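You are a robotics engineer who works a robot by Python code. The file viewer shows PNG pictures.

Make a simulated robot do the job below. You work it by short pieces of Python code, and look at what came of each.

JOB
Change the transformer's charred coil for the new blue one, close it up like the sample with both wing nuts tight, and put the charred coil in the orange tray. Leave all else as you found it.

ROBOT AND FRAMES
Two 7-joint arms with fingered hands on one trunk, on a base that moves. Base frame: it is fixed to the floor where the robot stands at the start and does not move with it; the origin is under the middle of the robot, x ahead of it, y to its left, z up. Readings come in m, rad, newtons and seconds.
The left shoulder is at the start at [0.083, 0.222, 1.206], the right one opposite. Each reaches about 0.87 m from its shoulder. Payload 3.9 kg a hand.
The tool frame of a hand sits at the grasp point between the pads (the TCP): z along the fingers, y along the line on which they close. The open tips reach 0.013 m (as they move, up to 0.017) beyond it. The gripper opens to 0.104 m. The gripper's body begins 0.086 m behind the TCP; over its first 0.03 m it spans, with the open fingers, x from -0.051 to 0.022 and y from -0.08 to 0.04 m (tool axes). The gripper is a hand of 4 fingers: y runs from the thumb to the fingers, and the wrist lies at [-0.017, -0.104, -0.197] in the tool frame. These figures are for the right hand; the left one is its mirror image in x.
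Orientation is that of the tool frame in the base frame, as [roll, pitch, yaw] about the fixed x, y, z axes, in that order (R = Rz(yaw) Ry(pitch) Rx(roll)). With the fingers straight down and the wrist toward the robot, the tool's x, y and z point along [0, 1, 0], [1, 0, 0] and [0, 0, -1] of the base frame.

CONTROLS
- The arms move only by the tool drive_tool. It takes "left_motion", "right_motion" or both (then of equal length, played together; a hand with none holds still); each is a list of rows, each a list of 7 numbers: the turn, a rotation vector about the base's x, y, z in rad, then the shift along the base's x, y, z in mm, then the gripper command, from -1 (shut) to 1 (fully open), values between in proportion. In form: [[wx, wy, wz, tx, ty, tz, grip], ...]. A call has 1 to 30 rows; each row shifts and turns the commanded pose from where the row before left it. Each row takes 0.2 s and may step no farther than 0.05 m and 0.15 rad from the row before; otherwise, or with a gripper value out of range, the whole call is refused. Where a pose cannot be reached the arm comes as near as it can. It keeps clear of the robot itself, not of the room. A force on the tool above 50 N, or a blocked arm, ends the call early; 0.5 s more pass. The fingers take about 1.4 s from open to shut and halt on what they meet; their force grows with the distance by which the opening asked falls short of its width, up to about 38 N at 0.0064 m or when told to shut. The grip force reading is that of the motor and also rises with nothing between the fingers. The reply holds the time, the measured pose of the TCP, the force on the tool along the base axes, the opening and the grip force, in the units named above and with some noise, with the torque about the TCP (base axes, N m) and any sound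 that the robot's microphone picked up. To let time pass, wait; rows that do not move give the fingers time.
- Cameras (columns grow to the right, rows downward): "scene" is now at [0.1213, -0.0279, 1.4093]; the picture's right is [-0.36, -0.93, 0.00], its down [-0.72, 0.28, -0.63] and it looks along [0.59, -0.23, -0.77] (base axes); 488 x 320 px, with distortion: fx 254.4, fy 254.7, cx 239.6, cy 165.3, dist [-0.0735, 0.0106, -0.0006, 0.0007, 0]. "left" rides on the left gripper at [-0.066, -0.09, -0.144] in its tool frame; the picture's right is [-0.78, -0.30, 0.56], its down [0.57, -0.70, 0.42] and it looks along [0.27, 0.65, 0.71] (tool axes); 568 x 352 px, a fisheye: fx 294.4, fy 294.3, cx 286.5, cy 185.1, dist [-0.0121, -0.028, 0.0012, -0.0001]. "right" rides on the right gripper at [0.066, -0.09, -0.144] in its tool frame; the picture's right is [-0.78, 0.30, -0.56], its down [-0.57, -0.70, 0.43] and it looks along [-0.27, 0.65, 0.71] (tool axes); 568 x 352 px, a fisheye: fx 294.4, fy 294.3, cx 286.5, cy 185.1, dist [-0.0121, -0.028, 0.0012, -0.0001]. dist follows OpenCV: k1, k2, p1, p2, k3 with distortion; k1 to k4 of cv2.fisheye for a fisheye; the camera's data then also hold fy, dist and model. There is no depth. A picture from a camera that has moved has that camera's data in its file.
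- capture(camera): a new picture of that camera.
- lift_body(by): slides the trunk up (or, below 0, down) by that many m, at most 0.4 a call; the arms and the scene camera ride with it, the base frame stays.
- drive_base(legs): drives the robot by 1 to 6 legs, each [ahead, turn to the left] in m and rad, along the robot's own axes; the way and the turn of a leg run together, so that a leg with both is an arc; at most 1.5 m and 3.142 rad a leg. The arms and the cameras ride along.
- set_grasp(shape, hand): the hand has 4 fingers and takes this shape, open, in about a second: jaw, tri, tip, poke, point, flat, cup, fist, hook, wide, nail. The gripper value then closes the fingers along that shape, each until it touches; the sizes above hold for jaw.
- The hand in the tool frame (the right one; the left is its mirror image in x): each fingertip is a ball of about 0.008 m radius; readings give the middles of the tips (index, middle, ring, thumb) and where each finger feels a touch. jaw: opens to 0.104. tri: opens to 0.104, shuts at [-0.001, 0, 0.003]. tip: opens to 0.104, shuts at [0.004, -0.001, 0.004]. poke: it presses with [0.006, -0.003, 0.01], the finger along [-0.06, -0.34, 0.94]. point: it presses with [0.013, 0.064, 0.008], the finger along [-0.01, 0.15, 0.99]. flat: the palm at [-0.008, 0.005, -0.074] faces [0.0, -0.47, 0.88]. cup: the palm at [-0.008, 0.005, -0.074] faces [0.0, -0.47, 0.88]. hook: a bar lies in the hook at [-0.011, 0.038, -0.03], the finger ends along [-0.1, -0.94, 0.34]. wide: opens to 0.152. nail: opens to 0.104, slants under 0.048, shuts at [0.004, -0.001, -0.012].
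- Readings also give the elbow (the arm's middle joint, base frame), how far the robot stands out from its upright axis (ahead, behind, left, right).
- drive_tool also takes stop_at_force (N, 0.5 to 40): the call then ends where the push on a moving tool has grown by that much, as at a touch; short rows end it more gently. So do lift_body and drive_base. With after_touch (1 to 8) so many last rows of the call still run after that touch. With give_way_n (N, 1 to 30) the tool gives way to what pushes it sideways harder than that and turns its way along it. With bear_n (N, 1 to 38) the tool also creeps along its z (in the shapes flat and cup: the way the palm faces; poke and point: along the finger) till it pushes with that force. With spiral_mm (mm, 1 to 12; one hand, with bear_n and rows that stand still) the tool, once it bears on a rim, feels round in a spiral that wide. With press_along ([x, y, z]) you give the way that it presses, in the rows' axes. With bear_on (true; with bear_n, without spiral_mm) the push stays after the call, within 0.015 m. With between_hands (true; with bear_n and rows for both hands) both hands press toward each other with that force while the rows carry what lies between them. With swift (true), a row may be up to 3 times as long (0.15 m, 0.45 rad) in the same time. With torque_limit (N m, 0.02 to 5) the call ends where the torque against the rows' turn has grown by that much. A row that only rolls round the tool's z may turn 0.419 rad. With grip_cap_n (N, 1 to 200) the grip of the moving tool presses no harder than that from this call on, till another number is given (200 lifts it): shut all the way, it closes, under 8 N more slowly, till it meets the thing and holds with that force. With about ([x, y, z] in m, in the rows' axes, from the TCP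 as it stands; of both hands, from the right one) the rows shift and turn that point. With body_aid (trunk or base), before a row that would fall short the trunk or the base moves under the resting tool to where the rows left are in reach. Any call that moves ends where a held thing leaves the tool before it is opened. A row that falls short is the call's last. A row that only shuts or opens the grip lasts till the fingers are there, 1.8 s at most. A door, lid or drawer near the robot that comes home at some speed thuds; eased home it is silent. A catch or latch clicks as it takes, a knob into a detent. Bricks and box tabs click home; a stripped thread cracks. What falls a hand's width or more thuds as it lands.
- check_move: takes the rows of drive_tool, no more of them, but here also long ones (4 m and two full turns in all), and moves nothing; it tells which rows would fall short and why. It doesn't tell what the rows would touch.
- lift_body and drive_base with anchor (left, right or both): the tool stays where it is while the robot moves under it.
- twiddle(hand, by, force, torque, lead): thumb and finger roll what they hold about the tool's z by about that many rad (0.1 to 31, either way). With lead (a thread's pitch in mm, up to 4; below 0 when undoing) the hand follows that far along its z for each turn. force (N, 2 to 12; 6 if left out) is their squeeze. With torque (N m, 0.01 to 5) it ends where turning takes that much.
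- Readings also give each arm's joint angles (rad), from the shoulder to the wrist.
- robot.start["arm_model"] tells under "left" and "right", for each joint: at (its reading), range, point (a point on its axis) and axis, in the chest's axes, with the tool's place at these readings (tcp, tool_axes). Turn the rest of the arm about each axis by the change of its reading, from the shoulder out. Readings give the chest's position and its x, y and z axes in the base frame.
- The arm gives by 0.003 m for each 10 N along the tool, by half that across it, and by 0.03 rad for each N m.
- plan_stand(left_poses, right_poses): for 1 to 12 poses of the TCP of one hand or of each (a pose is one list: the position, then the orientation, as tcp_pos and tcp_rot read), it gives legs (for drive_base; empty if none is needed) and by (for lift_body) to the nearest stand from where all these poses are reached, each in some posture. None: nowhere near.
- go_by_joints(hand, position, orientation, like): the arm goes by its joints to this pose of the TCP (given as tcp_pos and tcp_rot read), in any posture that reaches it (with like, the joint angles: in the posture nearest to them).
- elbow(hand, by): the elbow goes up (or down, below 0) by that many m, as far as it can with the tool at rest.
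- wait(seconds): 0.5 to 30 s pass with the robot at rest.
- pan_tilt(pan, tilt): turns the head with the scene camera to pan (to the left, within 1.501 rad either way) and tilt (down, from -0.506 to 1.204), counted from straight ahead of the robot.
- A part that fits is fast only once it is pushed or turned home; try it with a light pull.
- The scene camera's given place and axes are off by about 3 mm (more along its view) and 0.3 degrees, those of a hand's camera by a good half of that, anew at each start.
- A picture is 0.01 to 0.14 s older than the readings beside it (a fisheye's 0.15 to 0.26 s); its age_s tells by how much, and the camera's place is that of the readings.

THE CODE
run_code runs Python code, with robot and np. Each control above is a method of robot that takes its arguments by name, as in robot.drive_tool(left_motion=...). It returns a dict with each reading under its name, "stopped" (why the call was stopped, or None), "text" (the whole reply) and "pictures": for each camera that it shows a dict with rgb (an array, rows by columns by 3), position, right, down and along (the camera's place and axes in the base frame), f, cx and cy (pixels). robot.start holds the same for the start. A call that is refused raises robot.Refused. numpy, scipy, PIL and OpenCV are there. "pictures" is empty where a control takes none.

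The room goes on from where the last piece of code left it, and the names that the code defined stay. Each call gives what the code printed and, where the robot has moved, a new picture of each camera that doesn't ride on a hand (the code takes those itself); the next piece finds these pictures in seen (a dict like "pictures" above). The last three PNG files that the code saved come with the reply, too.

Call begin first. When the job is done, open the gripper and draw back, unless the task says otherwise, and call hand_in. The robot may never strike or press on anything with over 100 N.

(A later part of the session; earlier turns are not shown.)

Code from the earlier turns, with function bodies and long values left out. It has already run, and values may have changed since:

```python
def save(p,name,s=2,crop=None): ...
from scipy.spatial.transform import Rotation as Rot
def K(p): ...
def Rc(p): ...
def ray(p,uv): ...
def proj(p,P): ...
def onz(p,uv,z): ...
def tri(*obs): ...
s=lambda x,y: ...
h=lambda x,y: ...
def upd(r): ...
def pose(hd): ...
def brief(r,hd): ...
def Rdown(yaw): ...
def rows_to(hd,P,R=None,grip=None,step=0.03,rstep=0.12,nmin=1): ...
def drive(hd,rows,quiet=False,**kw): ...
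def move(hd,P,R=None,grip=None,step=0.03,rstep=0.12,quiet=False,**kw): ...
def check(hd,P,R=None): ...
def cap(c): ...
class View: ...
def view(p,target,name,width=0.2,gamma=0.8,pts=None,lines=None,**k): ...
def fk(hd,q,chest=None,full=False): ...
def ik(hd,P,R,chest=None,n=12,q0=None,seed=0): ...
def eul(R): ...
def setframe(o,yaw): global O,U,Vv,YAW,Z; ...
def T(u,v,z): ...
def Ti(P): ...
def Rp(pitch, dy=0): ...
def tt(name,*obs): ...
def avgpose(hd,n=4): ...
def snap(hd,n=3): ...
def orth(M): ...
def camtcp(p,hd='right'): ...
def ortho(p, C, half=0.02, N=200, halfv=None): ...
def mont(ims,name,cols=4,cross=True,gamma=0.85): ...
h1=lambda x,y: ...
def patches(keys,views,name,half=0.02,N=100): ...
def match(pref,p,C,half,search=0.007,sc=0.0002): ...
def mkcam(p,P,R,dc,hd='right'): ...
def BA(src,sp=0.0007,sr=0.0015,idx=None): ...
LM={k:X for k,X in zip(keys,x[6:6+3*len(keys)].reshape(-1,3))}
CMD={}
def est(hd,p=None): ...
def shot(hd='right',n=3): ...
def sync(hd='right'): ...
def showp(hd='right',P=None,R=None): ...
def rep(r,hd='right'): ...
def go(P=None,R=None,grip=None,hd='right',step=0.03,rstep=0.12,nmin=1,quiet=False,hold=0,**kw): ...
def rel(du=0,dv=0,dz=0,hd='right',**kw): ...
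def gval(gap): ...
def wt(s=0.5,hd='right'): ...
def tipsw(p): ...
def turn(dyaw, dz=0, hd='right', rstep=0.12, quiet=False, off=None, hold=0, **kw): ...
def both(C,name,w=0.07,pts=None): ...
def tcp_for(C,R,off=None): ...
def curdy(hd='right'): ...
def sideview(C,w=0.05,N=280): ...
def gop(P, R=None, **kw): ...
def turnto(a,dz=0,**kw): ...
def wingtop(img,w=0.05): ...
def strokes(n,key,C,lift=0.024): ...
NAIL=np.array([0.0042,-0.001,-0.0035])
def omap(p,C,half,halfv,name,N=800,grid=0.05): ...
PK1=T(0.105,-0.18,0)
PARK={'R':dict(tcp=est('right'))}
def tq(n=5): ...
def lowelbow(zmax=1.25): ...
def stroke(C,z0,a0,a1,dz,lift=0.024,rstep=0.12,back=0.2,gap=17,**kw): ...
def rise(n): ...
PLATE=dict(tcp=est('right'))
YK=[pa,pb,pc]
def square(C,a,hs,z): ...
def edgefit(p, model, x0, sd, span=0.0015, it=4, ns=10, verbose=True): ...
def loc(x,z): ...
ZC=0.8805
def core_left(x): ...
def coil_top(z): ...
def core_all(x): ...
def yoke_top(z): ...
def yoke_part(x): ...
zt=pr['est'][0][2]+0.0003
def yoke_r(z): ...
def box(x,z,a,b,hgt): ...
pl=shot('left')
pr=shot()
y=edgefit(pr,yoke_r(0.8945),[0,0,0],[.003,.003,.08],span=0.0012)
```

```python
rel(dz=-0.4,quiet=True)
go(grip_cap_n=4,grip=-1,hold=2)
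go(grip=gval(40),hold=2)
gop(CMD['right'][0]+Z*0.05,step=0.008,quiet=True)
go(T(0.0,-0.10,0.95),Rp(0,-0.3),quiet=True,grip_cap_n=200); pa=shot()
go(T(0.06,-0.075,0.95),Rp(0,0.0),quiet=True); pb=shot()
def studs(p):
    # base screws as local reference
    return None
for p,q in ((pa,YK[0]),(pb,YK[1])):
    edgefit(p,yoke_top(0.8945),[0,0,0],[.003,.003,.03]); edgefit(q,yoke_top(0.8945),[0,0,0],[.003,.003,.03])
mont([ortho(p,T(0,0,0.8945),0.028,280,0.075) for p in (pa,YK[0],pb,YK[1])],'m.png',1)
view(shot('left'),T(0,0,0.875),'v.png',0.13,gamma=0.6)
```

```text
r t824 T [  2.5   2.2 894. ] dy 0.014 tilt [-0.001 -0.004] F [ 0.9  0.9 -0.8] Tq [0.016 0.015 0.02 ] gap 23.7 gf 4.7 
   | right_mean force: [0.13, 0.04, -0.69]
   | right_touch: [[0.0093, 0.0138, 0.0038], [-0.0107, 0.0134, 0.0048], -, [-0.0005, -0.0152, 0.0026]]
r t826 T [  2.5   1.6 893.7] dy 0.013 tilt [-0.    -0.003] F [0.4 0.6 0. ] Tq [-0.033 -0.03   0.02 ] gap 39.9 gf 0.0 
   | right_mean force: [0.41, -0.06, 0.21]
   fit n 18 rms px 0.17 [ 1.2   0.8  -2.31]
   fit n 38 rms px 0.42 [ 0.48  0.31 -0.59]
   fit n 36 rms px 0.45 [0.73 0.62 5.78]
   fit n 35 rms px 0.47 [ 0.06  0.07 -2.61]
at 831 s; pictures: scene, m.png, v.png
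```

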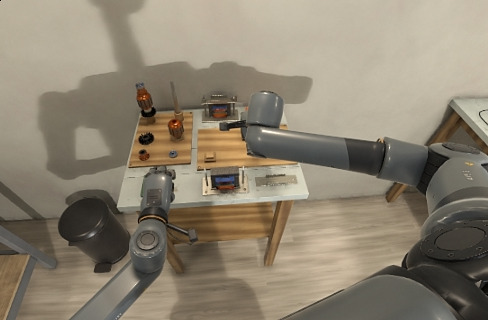

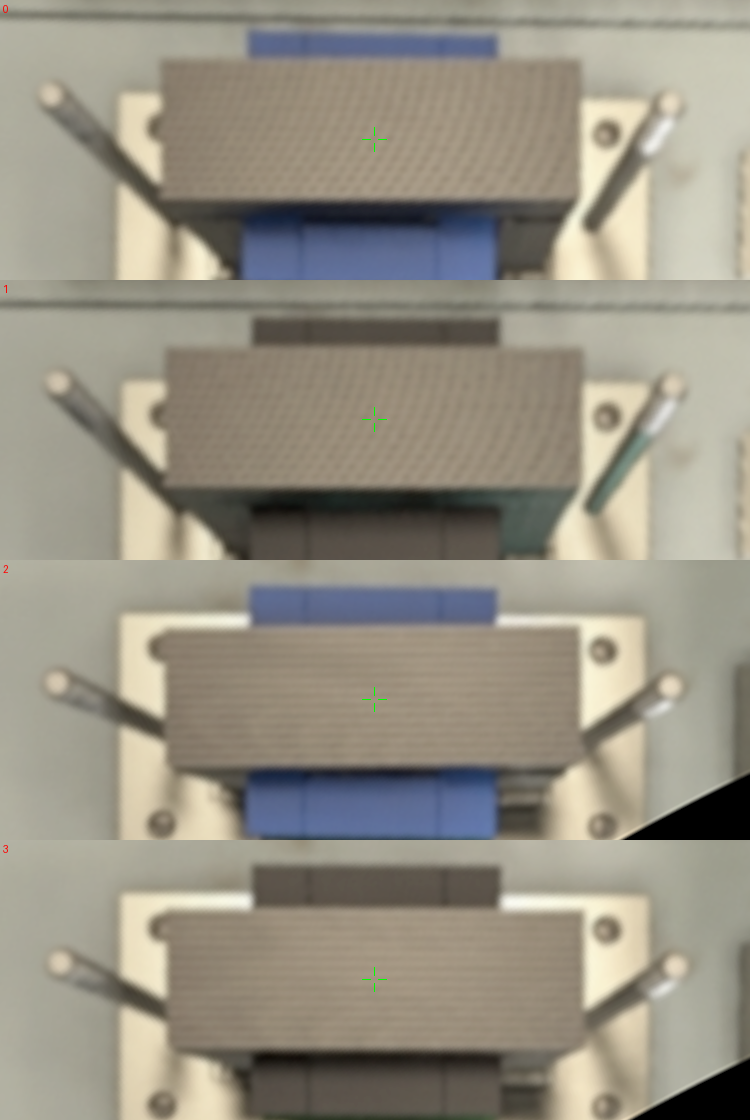

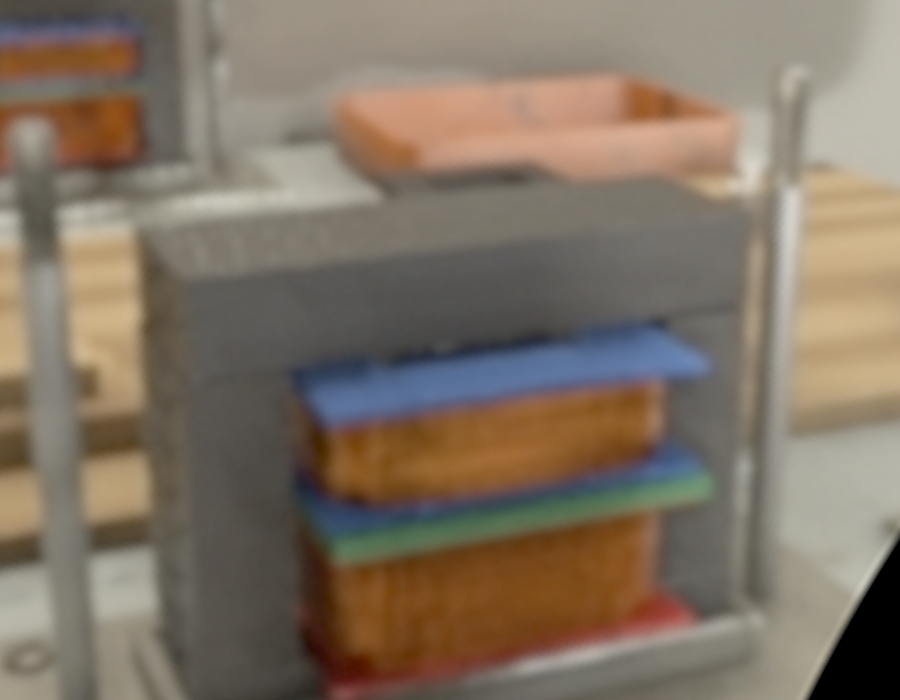

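```python
def plate_top(z):
    def m(x):
        f=loc(x,z); a=0.0172;b=0.0665
        return [(f(a,b),f(-a,b)),(f(a,b),f(a,0.036)),(f(-a,b),f(-a,0.036)),(f(a,-b),f(-a,-b)),(f(a,-b),f(a,-0.036)),(f(-a,-b),f(-a,-0.036))]
    return m
go(T(0.03,-0.24,0.92),Rp(0,-0.1),grip=gval(47),quiet=True); p=shot()
y=edgefit(p,plate_top(0.8225),[0.004,-0.163,0],[.004,.004,.05],span=0.002)
view(p,T(0.004,-0.163,0.8225),'v.png',0.17,lines=plate_top(0.8225)(y))
print(showp('right',*PLATE['park']),showp('right',*PLATE['tcp']))
```

```text
fit n 59 rms px 0.65 [   2.76 -163.59  -21.2 ]
T [   5.2 -163.1  832.9] dy -0.001 tilt [ 0.002 -0.007] T [  1.5   1.9 909.7] dy -0.001 tilt [ 0.003 -0.007]
at 833 s; pictures: scene, v.png
```

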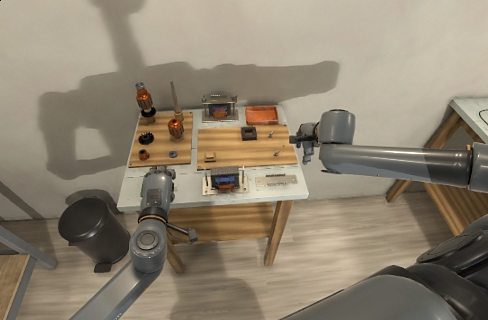

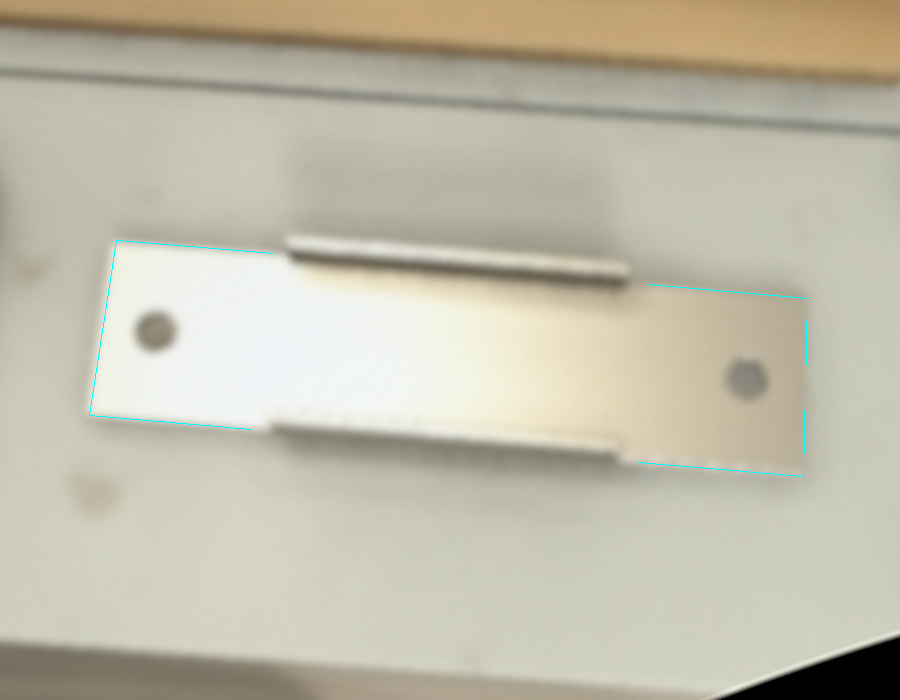

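```python
go(T(0.0036,-0.163,0.865),Rp(0,-0.018),quiet=True); sync()
go(T(0.0036,-0.163,0.84),Rp(0,-0.018),step=0.005,stop_at_force=3,quiet=True)
r=rel(dz=-12,step=0.001,stop_at_force=3)
r=go(grip=-1,grip_cap_n=9,hold=4); print(r['right_fingertips']); wt(1)
r=rel(dz=6,step=0.001,stop_at_force=8); wt(1)
rel(dz=110,step=0.01,quiet=True)
go(T(0.0012,0.0015,0.948),Rp(0,0),step=0.012,quiet=True)
go(T(0.0012,0.0015,0.932),step=0.004,stop_at_force=3)
pl,pr,va,vb=both(T(0,0,0.905),'b.png',0.16)
view(pl,T(0,0,0.895),'v.png',0.16)
```

```text
r t839 T [   3.6 -163.8  833.2] dy -0.019 tilt [0.002 0.003] F [-0.1  0.4  0.1] Tq [ 0.003 -0.01  -0.01 ] gap 47.2 gf 0.0 STOP: stopped in row 12 (right hand): the force on the tool changed by as much as was asked; the commanded pose now lies on the row's line, as far along as the tool got
   | right_touch: [-, -, -, [0.0033, -0.038, 0.0131]]
   | stopped in row 12 (right hand): the force on the tool changed by as much as was asked; the commanded pose now lies on the row's line, as far along as the tool got
r t840 T [   3.5 -164.1  833.4] dy -0.019 tilt [0.002 0.002] F [-0.5 -1.   1.4] Tq [-0.007 -0.012 -0.02 ] gap 29.1 gf 9.0 
   | right_mean force: [-0.34, -0.05, 1.31]
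   | right_touch: [[0.0088, 0.0159, 0.0041], [-0.0109, 0.0156, 0.0044], -, [0.0001, -0.0201, 0.0044]]
[[0.0088, 0.0223, 0.0041], [-0.0109, 0.0213, 0.0041], [-0.0296, -0.0072, -0.0586], [-0.0002, -0.0245, 0.0026]]
r t841 T [   3.7 -163.7  833.1] dy -0.019 tilt [0.002 0.002] F [ 0.1 -0.6  0.6] Tq [0.038 0.011 0.   ] gap 29.5 gf 9.2 
   | right_mean force: [0.14, 0.08, 0.61]
   | right_touch: [[0.0087, 0.0166, 0.0039], [-0.0107, 0.0149, 0.0041], -, [0.0017, -0.021, 0.0038]]
r t843 T [   2.1 -163.3  836.9] dy -0.019 tilt [0.002 0.002] F [ 0.1 -0.3  0.2] Tq [-0.003  0.01   0.02 ] gap 29.5 gf 8.9 
   | right_touch: [[0.009, 0.0154, 0.004], [-0.011, 0.0161, 0.0038], -, [0.0007, -0.0193, 0.0026]]
r t844 T [   2.2 -163.2  836.8] dy -0.019 tilt [0.002 0.002] F [-0.1  0.1 -0.1] Tq [-0.014 -0.025  0.   ] gap 29.5 gf 8.7 
   | right_mean force: [-0.23, -0.11, -0.59]
   | right_touch: [[0.0098, 0.0161, 0.0045], [-0.011, 0.0147, 0.0037], -, [-0.0004, -0.0196, 0.0032]]
r t851 T [  0.1   1.8 932.1] dy 0.006 tilt [-0.  0.] F [-0.9 -0.7 -0.9] Tq [ 0.022 -0.004  0.01 ] gap 29.4 gf 8.9 
   | right_touch: [[0.0094, 0.0165, 0.0037], [-0.0107, 0.0138, 0.0046], -, [-0.0001, -0.0202, 0.0024]]
at 852 s; pictures: scene, b.png, v.png
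```

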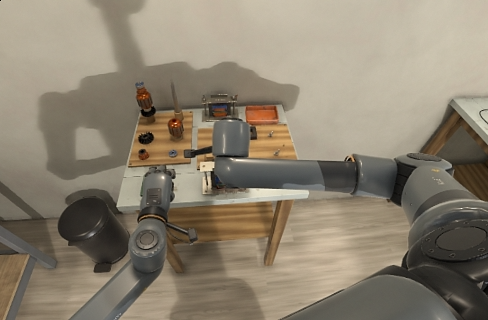

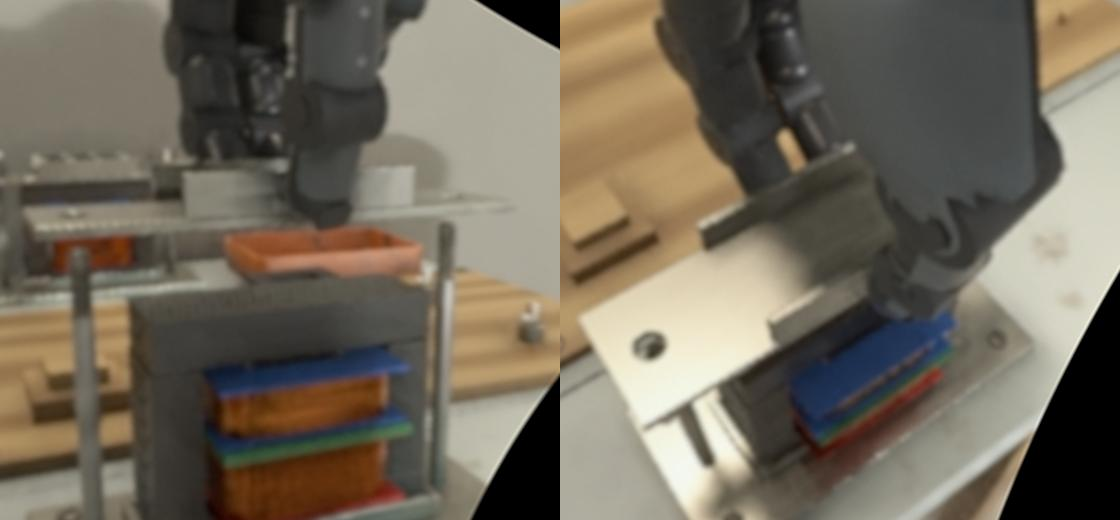

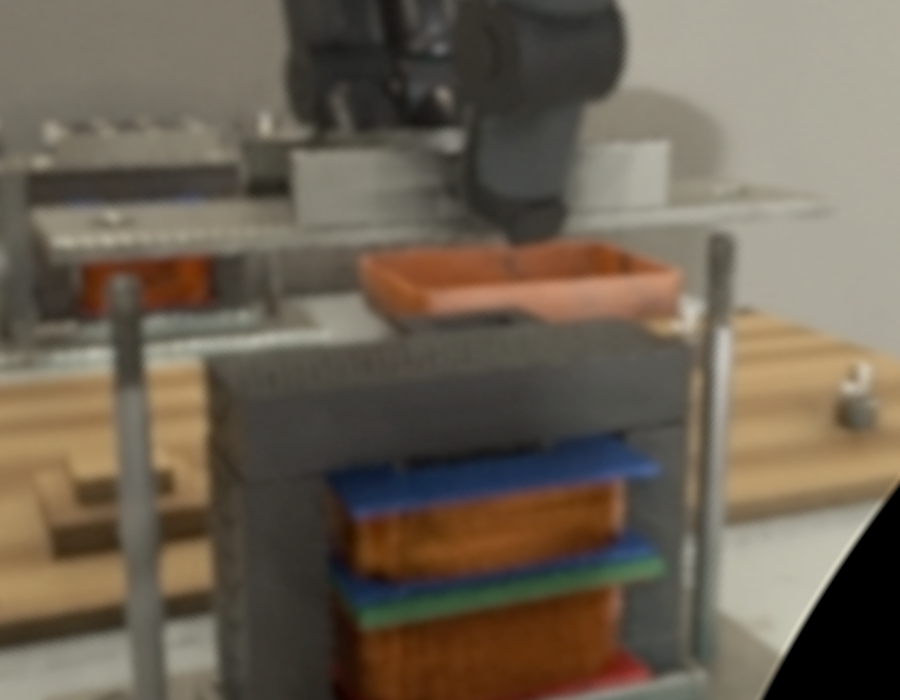

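```python
def plate_l(z):
    def m(x):
        f=loc(x,z); a=0.0172;b=0.0665
        return [(f(a,b),f(-a,b)),(f(a,b),f(a,0.036)),(f(-a,b),f(-a,0.036)),(f(-a+.0005,0.03,0.011),f(-a+.0005,0.012,0.011))][:3]
    return m
z1=pr['est'][0][2]-0.0106; z0=PLATE['pic']['est'][0][2]-0.0093
y=edgefit(pr,plate_l(z1),[0,0,0],[.004,.004,.05],span=0.002); y0=edgefit(PLATE['pic'],plate_l(z0),[0,0,0],[.004,.004,.05],span=0.002)
mont([ortho(pr,T(0,0.03,z1),0.025,400,0.05),ortho(PLATE['pic'],T(0,0.03,z0),0.025,400,0.05)],'m.png',1)
mont([ortho(q,LM['scrFR'],0.012,300) for q in (pr,PLATE['pic'])]+[ortho(q,T(0,0.0566,0.825),0.012,300) for q in (pr,PLATE['pic'])],'m2.png',4)
```

```text
fit n 30 rms px 0.38 [ -2.96   1.98 -10.74]
   fit n 30 rms px 0.47 [-0.02  0.83 -3.87]
at 852 s; pictures: m.png, m2.png
```

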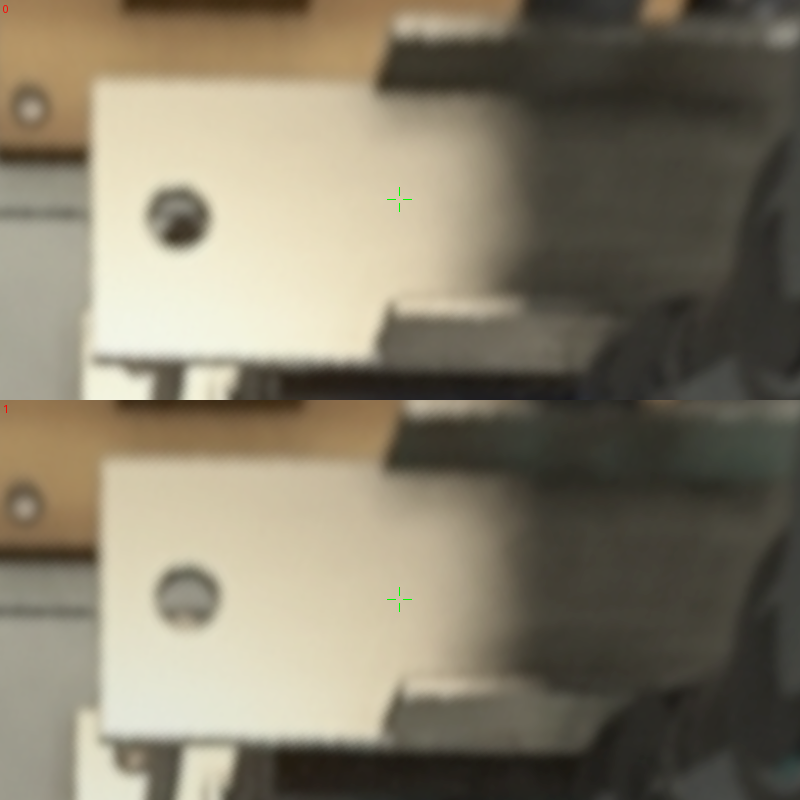

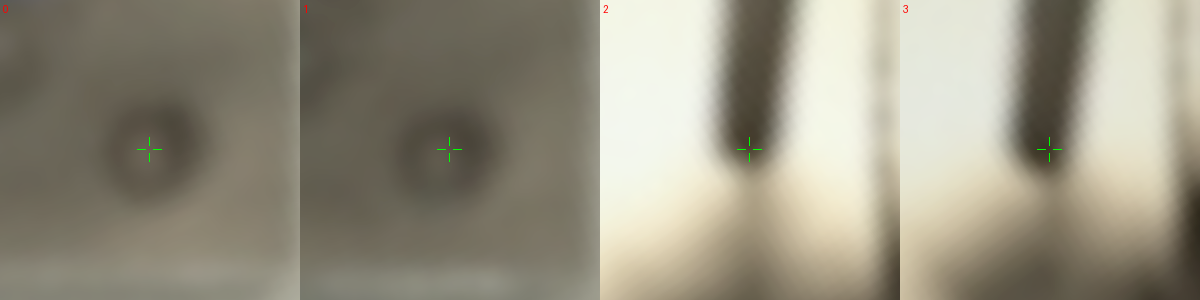

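```python
go(CMD['right'][0]+(2.9*U-1.1*Vv-3*Z)/1000,Rot.from_euler('z',0.007).as_matrix()@CMD['right'][1],quiet=True)
r=rel(dz=-12,step=0.001,stop_at_force=2.5); wt(1)
pl,pr,va,vb=both(T(0,0,0.905),'b.png',0.16)
mont([ortho(pr,T(0,0.03,pr['est'][0][2]-0.0106),0.025,400,0.05)],'m.png',1)
```

```text
r t855 T [  3.2   0.5 917.3] dy 0.005 tilt [0. 0.] F [ 0.  -0.1  0. ] Tq [-0.007 -0.012  0.03 ] gap 29.4 gf 8.8 
   | right_touch: [[0.0082, 0.0158, 0.0048], [-0.0104, 0.0146, 0.004], -, [0.0003, -0.0205, 0.0032]]
r t856 T [  3.4   0.5 917.6] dy 0.005 tilt [0.001 0.001] F [-0.2  0.5 -1.3] Tq [0.016 0.015 0.02 ] gap 29.4 gf 8.8 
   | right_mean force: [-0.11, -0.04, -0.66]
   | right_touch: [[0.0096, 0.0163, 0.004], [-0.0108, 0.0144, 0.004], -, [0.0005, -0.0197, 0.0028]]
at 857 s; pictures: scene, b.png, m.png
```

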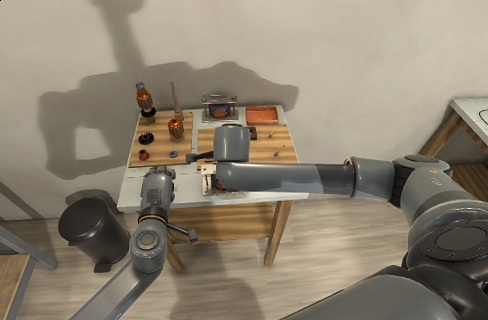

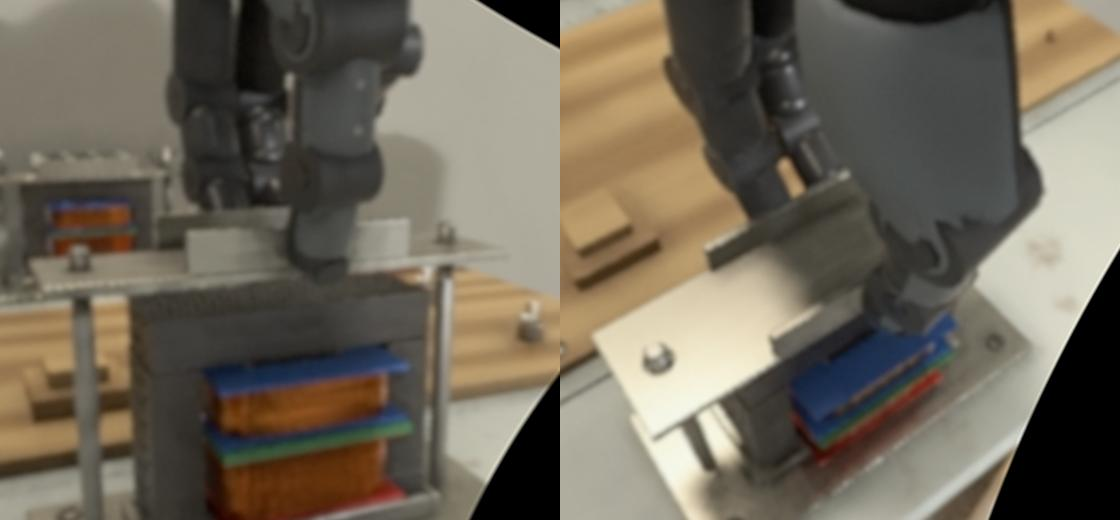

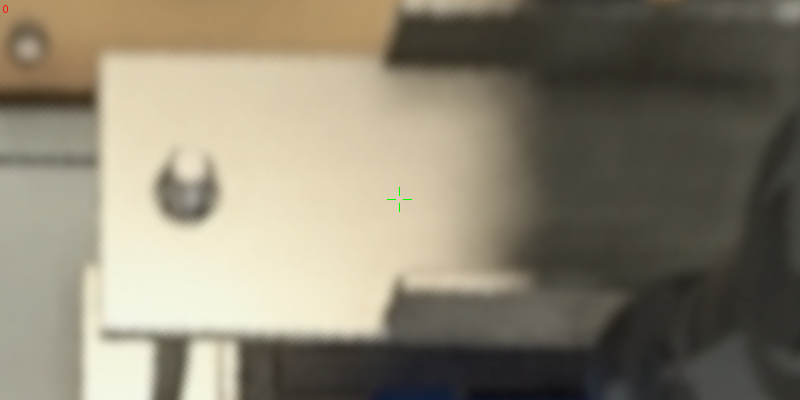

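```python
rel(du=-0.6,quiet=True)
r=rel(dz=-14,step=0.001,stop_at_force=3); wt(1)
z=Ti(CMD['right'][0])[2]
if z<0.911:
    go(grip=gval(46),hold=2)
    gop(CMD['right'][0]+Z*0.045,step=0.008,quiet=True)
    go(T(0.0,-0.09,0.95),Rp(0,-0.3),quiet=True,grip_cap_n=200); pa=shot()
    go(T(0.07,-0.13,0.95),Rp(0,0.0),quiet=True); pb=shot()
    mont([ortho(p,T(0,0,0.8975),0.03,400,0.08) for p in (pa,pb)],'m.png',1)
    view(shot('left'),T(0,0,0.88),'v.png',0.17)
```

```text
r t860 T [  3.4  -0.3 908.1] dy 0.006 tilt [ 0. -0.] F [0.8 0.4 0.4] Tq [-0.01  -0.003  0.03 ] gap 29.5 gf 8.4 STOP: stopped in row 12 (right hand): the force on the tool changed by as much as was asked; the commanded pose now lies on the row's line, as far along as the tool got
   | right_touch: [[0.0091, 0.0155, 0.0039], [-0.0113, 0.0154, 0.0044], -, [-0.0004, -0.0201, 0.0031]]
   | stopped in row 12 (right hand): the force on the tool changed by as much as was asked; the commanded pose now lies on the row's line, as far along as the tool got
r t862 T [  3.5  -0.3 908.2] dy 0.006 tilt [ 0.001 -0.   ] F [ 0.6 -0.1  0.8] Tq [ 0.015 -0.016 -0.01 ] gap 29.5 gf 9.3 
   | right_mean force: [0.13, -0.26, 0.74]
   | right_touch: [[0.0088, 0.016, 0.0041], [-0.0114, 0.0147, 0.004], -, [0.0001, -0.0207, 0.0026]]
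r t863 T [  3.3  -0.4 907.8] dy 0.006 tilt [-0. -0.] F [ 0.2 -0.2 -0.4] Tq [-0.003  0.01   0.02 ] gap 45.3 gf 0.1 
   | right_mean force: [-0.02, -0.06, 0.2]
at 868 s; pictures: scene, m.png, v.png
```

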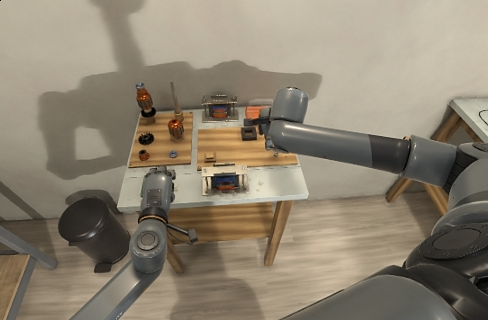

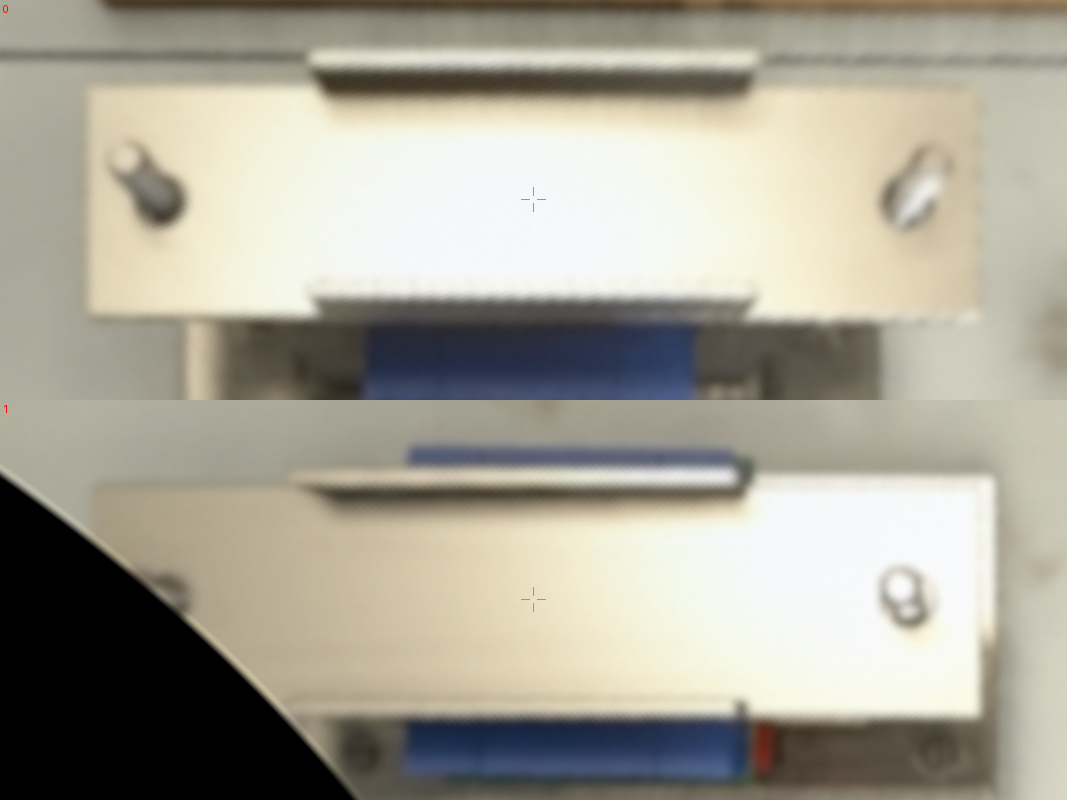

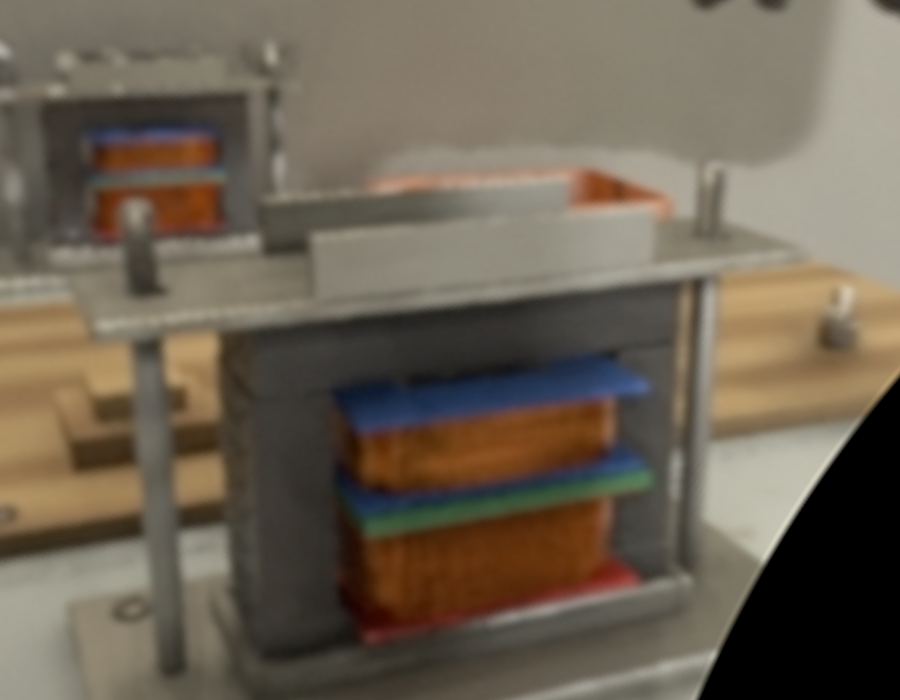

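```python
r=upd(robot.set_grasp(shape='nail',hand='right')); go(grip=gval(20),hold=1,quiet=True)
go(tcp_for(PK1+Z*0.89-0.02*Vv,Rp(0,0.1),NAIL),Rp(0,0.1),quiet=True); pa=shot()
go(tcp_for(PK1+Z*0.865,Rp(0,0.4),NAIL),Rp(0,0.4)); pb=shot()
mont([ortho(p,PK1+Z*z,0.02,400) for p in (pa,pb) for z in (0.835,0.843)],'m.png',2)
print(showp('right',*PARK['R']['tcp']))
```

```text
r t875 T [ 107.7 -183.5  859.6] dy 0.407 tilt [-0.004 -0.002] F [1.  0.1 1.2] Tq [ 0.025 -0.014 -0.04 ] gap 19.2 gf 0.0 
T [ 108.2 -183.5  823. ] dy 0.320 tilt [-0.001  0.004]
at 875 s; pictures: scene, m.png
```

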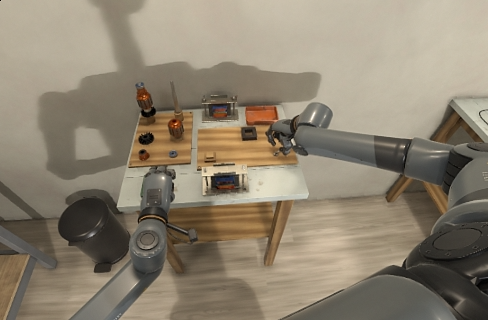

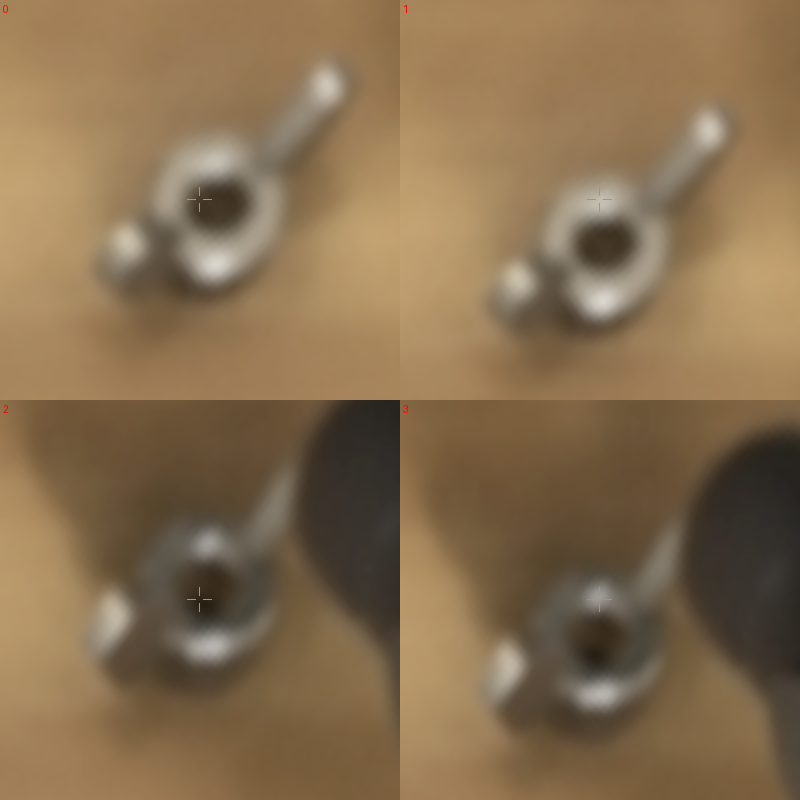

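```python
NAIL=np.array([0.004,-0.0005,-0.0035])
CN=PK1+(0.3*U-1.3*Vv)/1000
sync()
go(tcp_for(CN+Z*0.832,Rp(0,0.36),NAIL),Rp(0,0.36),step=0.004,stop_at_force=2.5,quiet=True)
r=rel(dz=-10,step=0.001,stop_at_force=2.5)
r=go(grip=-1,grip_cap_n=4,hold=4); print(r['right_fingertips']); wt(1)
r=rel(dz=12,step=0.002); wt(0.5)
p=shot(); view(p,CN+Z*0.845,'v.png',0.06)
```

```text
r t879 T [ 107.  -184.6  824.1] dy 0.363 tilt [-0.002 -0.   ] F [-0.1  0.1  0.5] Tq [-0.015  0.016  0.   ] gap 19.8 gf 0.1 STOP: stopped in row 8 (right hand): the force on the tool changed by as much as was asked; the commanded pose now lies on the row's line, as far along as the tool got
   | right_touch: [-, -, -, [0.0047, -0.0142, -0.0033]]
   | stopped in row 8 (right hand): the force on the tool changed by as much as was asked; the commanded pose now lies on the row's line, as far along as the tool got
r t881 T [ 107.  -184.5  824. ] dy 0.363 tilt [-0.002 -0.   ] F [ 0.3 -0.2  0.5] Tq [ 0.018 -0.026  0.02 ] gap 8.8 gf 3.0 
   | right_mean force: [0.18, 0.15, 0.49]
   | right_touch: [[0.0067, 0.005, -0.0102], -, -, [0.0016, -0.0081, -0.0131]]
[[0.0078, 0.0104, -0.0118], [-0.0116, -0.0034, -0.052], [-0.0294, -0.0071, -0.0602], [0.0003, -0.0146, -0.0129]]
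r t882 T [ 107.  -184.5  824. ] dy 0.363 tilt [-0.002 -0.   ] F [ 0.7 -0.2 -0.2] Tq [-0.025  0.014 -0.02 ] gap 8.8 gf 3.0 
   | right_mean force: [0.26, 0.19, 0.15]
   | right_touch: [[0.0074, 0.0054, -0.0106], -, -, [0.0005, -0.0085, -0.013]]
r t883 T [ 104.9 -184.6  835.7] dy 0.363 tilt [-0.001  0.001] F [ 0.3 -1.2  0.3] Tq [-0.056  0.015 -0.01 ] gap 7.5 gf 4.0 
   | right_touch: [[0.0073, 0.0039, -0.0122], -, -, [0.0015, -0.0075, -0.0134]]
r t884 T [ 105.  -184.5  835.6] dy 0.363 tilt [-0.001  0.001] F [-0.2  0.1 -0.1] Tq [ 0.003 -0.01   0.01 ] gap 8.4 gf 4.2 
   | right_mean force: [0.05, -0.13, 0.32]
   | right_touch: [[0.0071, 0.0039, -0.0115], -, -, [0.0016, -0.008, -0.0137]]
at 884 s; pictures: scene, v.png
```

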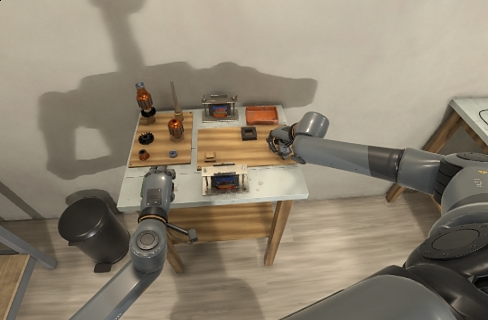

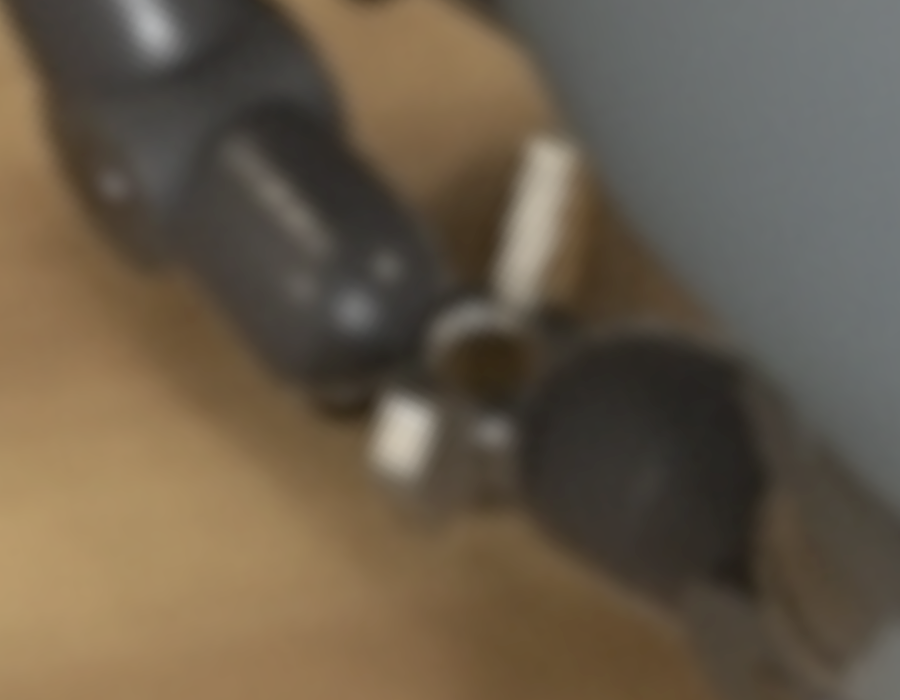

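```python
NH=np.array([0.0043,-0.0018,-0.0035])
CRn=T(0.0002,-0.0556,0)
rel(dz=110,step=0.012,quiet=True)
go(T(-0.04,0.12,0.905),hd='left',step=0.02,quiet=True)
go(tcp_for(CRn+Z*0.945,Rp(0,0.36),NH),step=0.015,quiet=True); sync()
go(tcp_for(CRn+Z*0.9185,Rp(0,0.36),NH),Rp(0,0.36),step=0.004,stop_at_force=2)
pl,pr,va,vb=both(CRn+Z*0.916,'b.png',0.05,pts=[CRn+Z*0.913,CRn+Z*0.9265])
P,R=pr['est']; zh=(P+R@np.array([0.004,0,-0.0115]))[2]
mont([ortho(pr,CRn+Z*z,0.02,400) for z in (zh,zh+0.0085,0.8975)],'m.png',3,gamma=0.6); print(zh)
```

```text
r t892 T [  3.2 -58.4 913.8] dy 0.355 tilt [-0.002  0.   ] F [-0.2 -0.5  0. ] Tq [ 0.022 -0.004  0.01 ] gap 8.4 gf 3.9 
   | right_touch: [[0.0074, 0.0036, -0.0121], -, -, [0.0013, -0.0079, -0.0125]]
0.9254537249364573
at 893 s; pictures: scene, b.png, m.png
```

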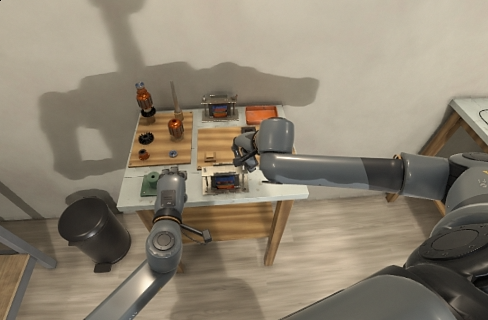

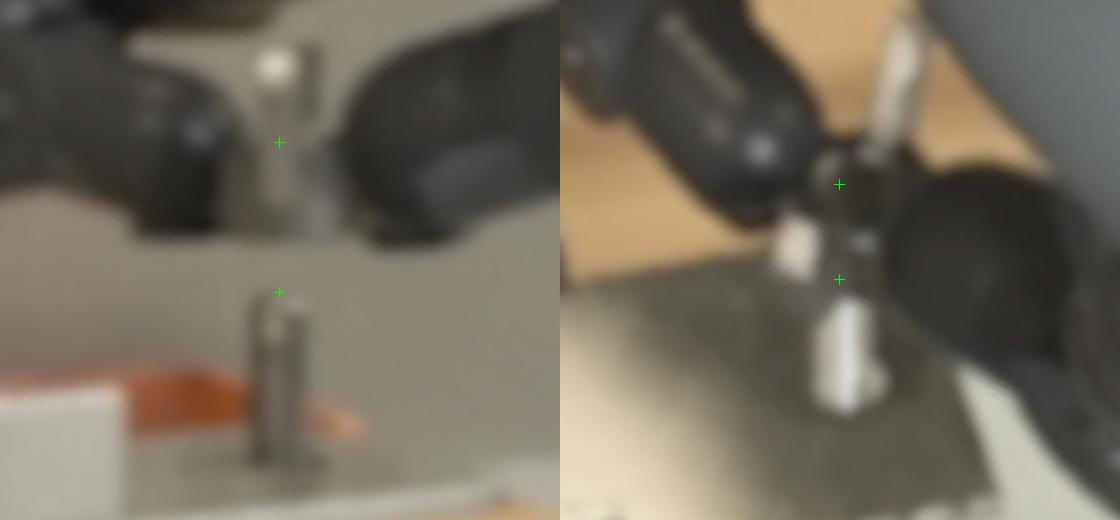

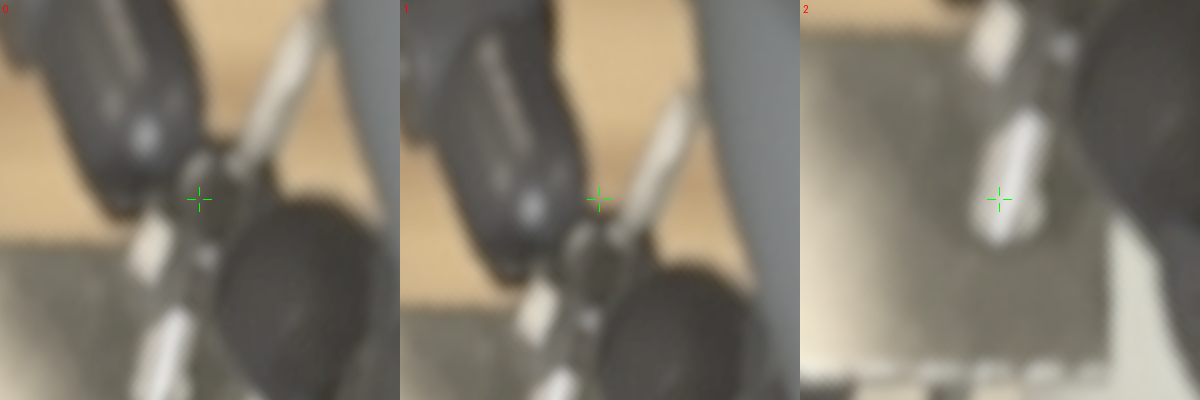

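```python
rel(dv=0.5,dz=-2,quiet=True)
r=rel(dz=-18,step=0.001,stop_at_force=2); wt(1)
pl,pr,va,vb=both(CRn+Z*0.908,'b.png',0.05)
```

```text
r t897 T [  3.7 -56.5 898.4] dy 0.355 tilt [-0.002  0.001] F [0.2 0.9 0.7] Tq [-0.025  0.014 -0.03 ] gap 7.1 gf 3.7 STOP: stopped in row 16 (right hand): the force on the tool changed by as much as was asked; the commanded pose now lies on the row's line, as far along as the tool got
   | right_touch: [[0.006, 0.0043, -0.0113], -, -, [0.0011, -0.0076, -0.0123]]
   | stopped in row 16 (right hand): the force on the tool changed by as much as was asked; the commanded pose now lies on the row's line, as far along as the tool got
r t898 T [  3.8 -56.5 898.5] dy 0.355 tilt [-0.002  0.001] F [-0.3 -0.2  0.1] Tq [ 0.015 -0.016  0.   ] gap 7.1 gf 3.5 
   | right_mean force: [0.43, 0.1, 0.15]
   | right_touch: [[0.006, 0.0047, -0.011], -, -, [0.0009, -0.0076, -0.0131]]
at 899 s; pictures: scene, b.png
```

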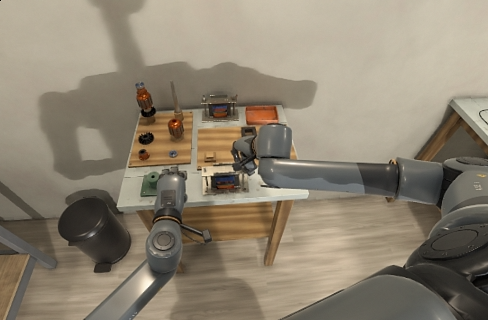

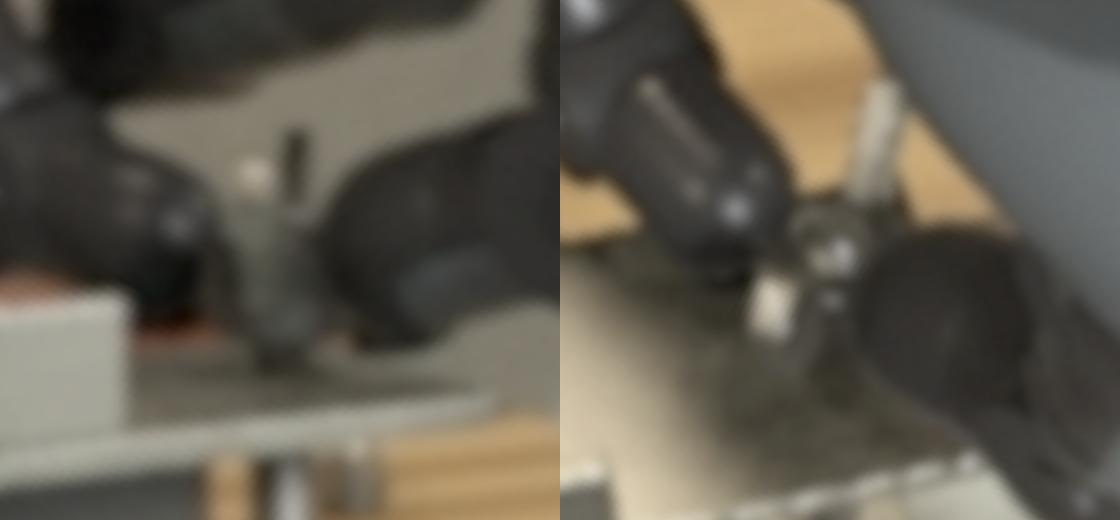

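```python
go(grip=gval(19),hold=2)
gop(CMD['right'][0]+Z*0.045,step=0.006,quiet=True)
go(T(-0.04,0.125,0.915),hd='left',step=0.02,quiet=True); PLfix=shot('left')
r=upd(robot.set_grasp(shape='tip',hand='right')); go(grip=gval(17),grip_cap_n=200,hold=1,quiet=True)
gop(tcp_for(CRn+Z*0.945-0.01*Vv,Rp(0,0.0)),Rp(0,0.0),quiet=True)
pl,pr,va,vb=both(CRn+Z*0.908,'b.png',0.05)
mont([ortho(pr,CRn+Z*z,0.02,400) for z in (0.909,0.9175)],'m.png',3,gamma=0.6)
```

```text
r t901 T [  3.8 -56.6 898.5] dy 0.355 tilt [-0.002  0.   ] F [ 0.1 -0.4 -0.4] Tq [ 0.015 -0.016 -0.04 ] gap 19.5 gf 0.1 
   | right_mean force: [-0.15, -0.27, 0.14]
at 909 s; pictures: scene, b.png, m.png
```

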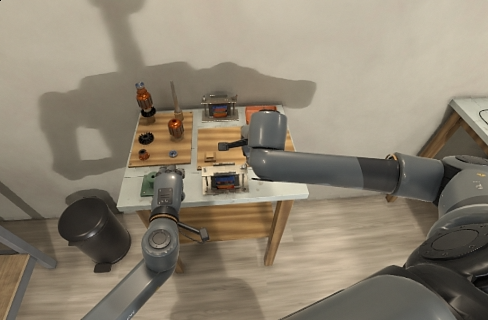

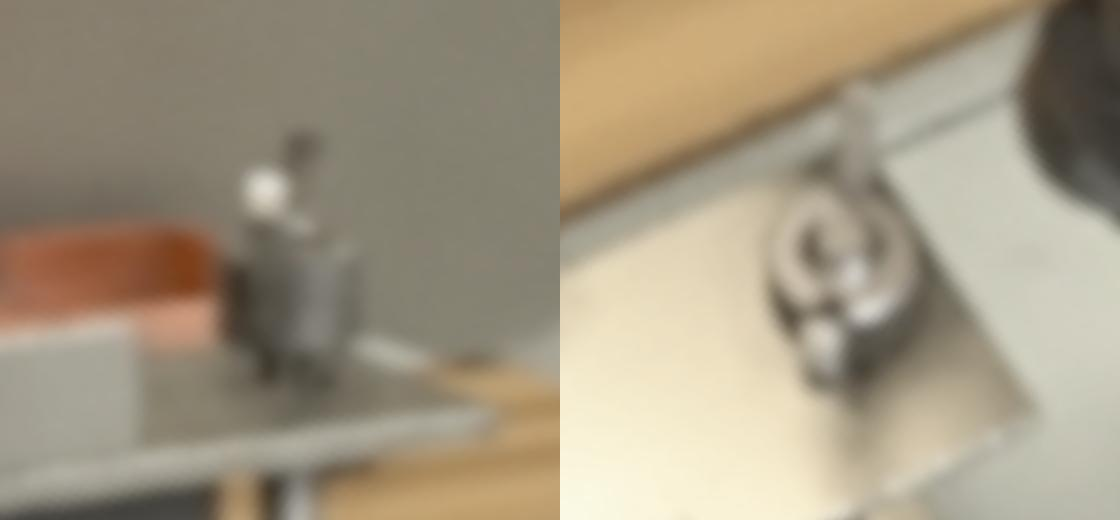

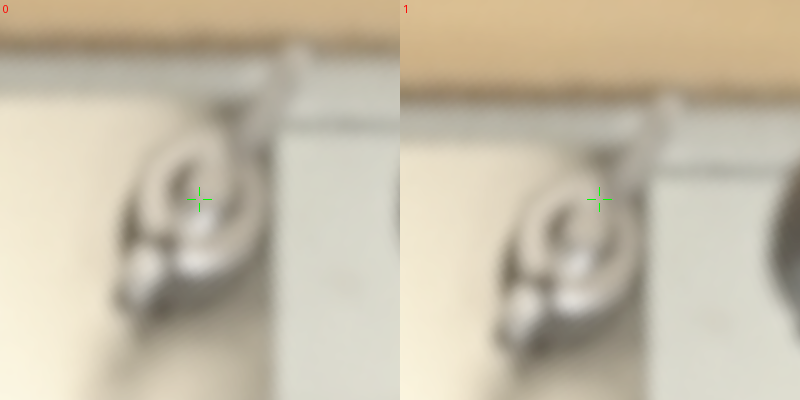

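```python
IM0=[]
ok=stroke(CRn,0.9098,0.1,-0.7,0); IM0.append(sideview(CRn+Z*0.91)); print(wingtop(IM0[-1]))
TT={'R':0.34}
for i in range(2):
    if not ok: break
    ok=stroke(CRn,0.9095,2.85,-0.7,-0.3,torque_limit=0.2); TT['R']+=np.pi
    IM0.append(sideview(CRn+Z*0.91)); print(TT,wingtop(IM0[-1]))
mont(IM0,'m.png',4)
```

```text
r t914 T [ -1.8 -59.7 913.3] dy -0.697 tilt [-0.    -0.002] F [ 0.3  2.5 -0.2] Tq [ 0.054 -0.005  0.05 ] gap 15.0 gf 3.6 
   | right_touch: [[0.0028, 0.0107, 0.0023], -, -, [0.0018, -0.0071, 0.0017]]
[4.11, 12.14]
r t931 T [ -0.1 -57.5 913.9] dy -0.698 tilt [0.003 0.009] F [-0.7 -0.5 -1.1] Tq [-0.064 -0.029  0.05 ] gap 17.7 gf 0.0 
   | right_touch: [-, -, -, [0.0059, -0.0138, -0.0003]]
{'R': 3.481592653589793} [3.04, 12.14]
r t947 T [ -0.6 -59.6 913.4] dy -0.704 tilt [0.004 0.002] F [-0.5 -0.3  0.1] Tq [-0.007 -0.012  0.02 ] gap 17.9 gf 4.3 
   | right_touch: [[0.0022, 0.0123, 0.0033], -, -, [0.006, -0.0137, 0.0018]]
{'R': 6.623185307179586} [3.39, 12.14]
at 949 s; pictures: scene, m.png
```

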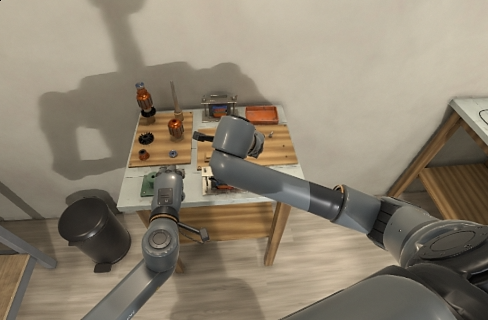

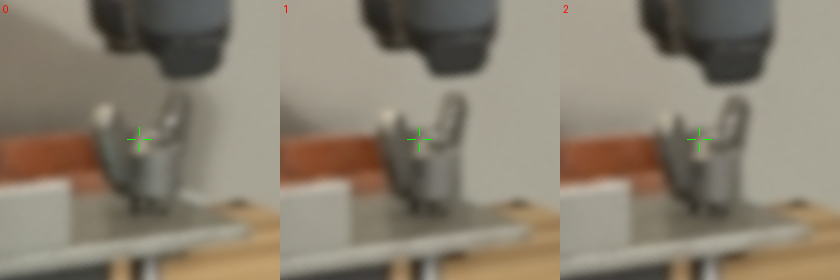

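```python
for i in range(3):
    ok=stroke(CRn,0.9093,2.85,-0.7,-0.3,gap=16,torque_limit=0.2)
    IM0.append(sideview(CRn+Z*0.91))
    if not ok: break
    TT['R']+=np.pi; print(TT)
mont(IM0,'m.png',4)
```

```text
r t963 T [ -0.2 -59.6 914.1] dy -0.702 tilt [0.008 0.005] F [-1.  -0.9  0. ] Tq [-0.011 -0.034  0.03 ] gap 18.1 gf 0.1 
   | right_touch: [[0.0011, 0.0121, 0.0041], -, -, [0.007, -0.0154, 0.0023]]
{'R': 9.76477796076938}
r t979 T [ -0.4 -58.4 914.1] dy -0.706 tilt [0.002 0.006] F [-1.5 -2.   0.4] Tq [-0.03   0.033  0.03 ] gap 15.1 gf 1.1 
   | right_touch: [-, -, -, [0.0059, -0.0144, 0.0032]]
{'R': 12.906370614359172}
r t996 T [ -0.5 -57.4 914.9] dy -0.705 tilt [0.003 0.007] F [-0.5 -0.8 -0.8] Tq [0.036 0.021 0.   ] gap 15.5 gf 0.7 
   | right_touch: [[0.0004, 0.0111, 0.004], -, -, [0.0063, -0.0125, 0.0035]]
{'R': 16.047963267948965}
at 998 s; pictures: scene, m.png
```

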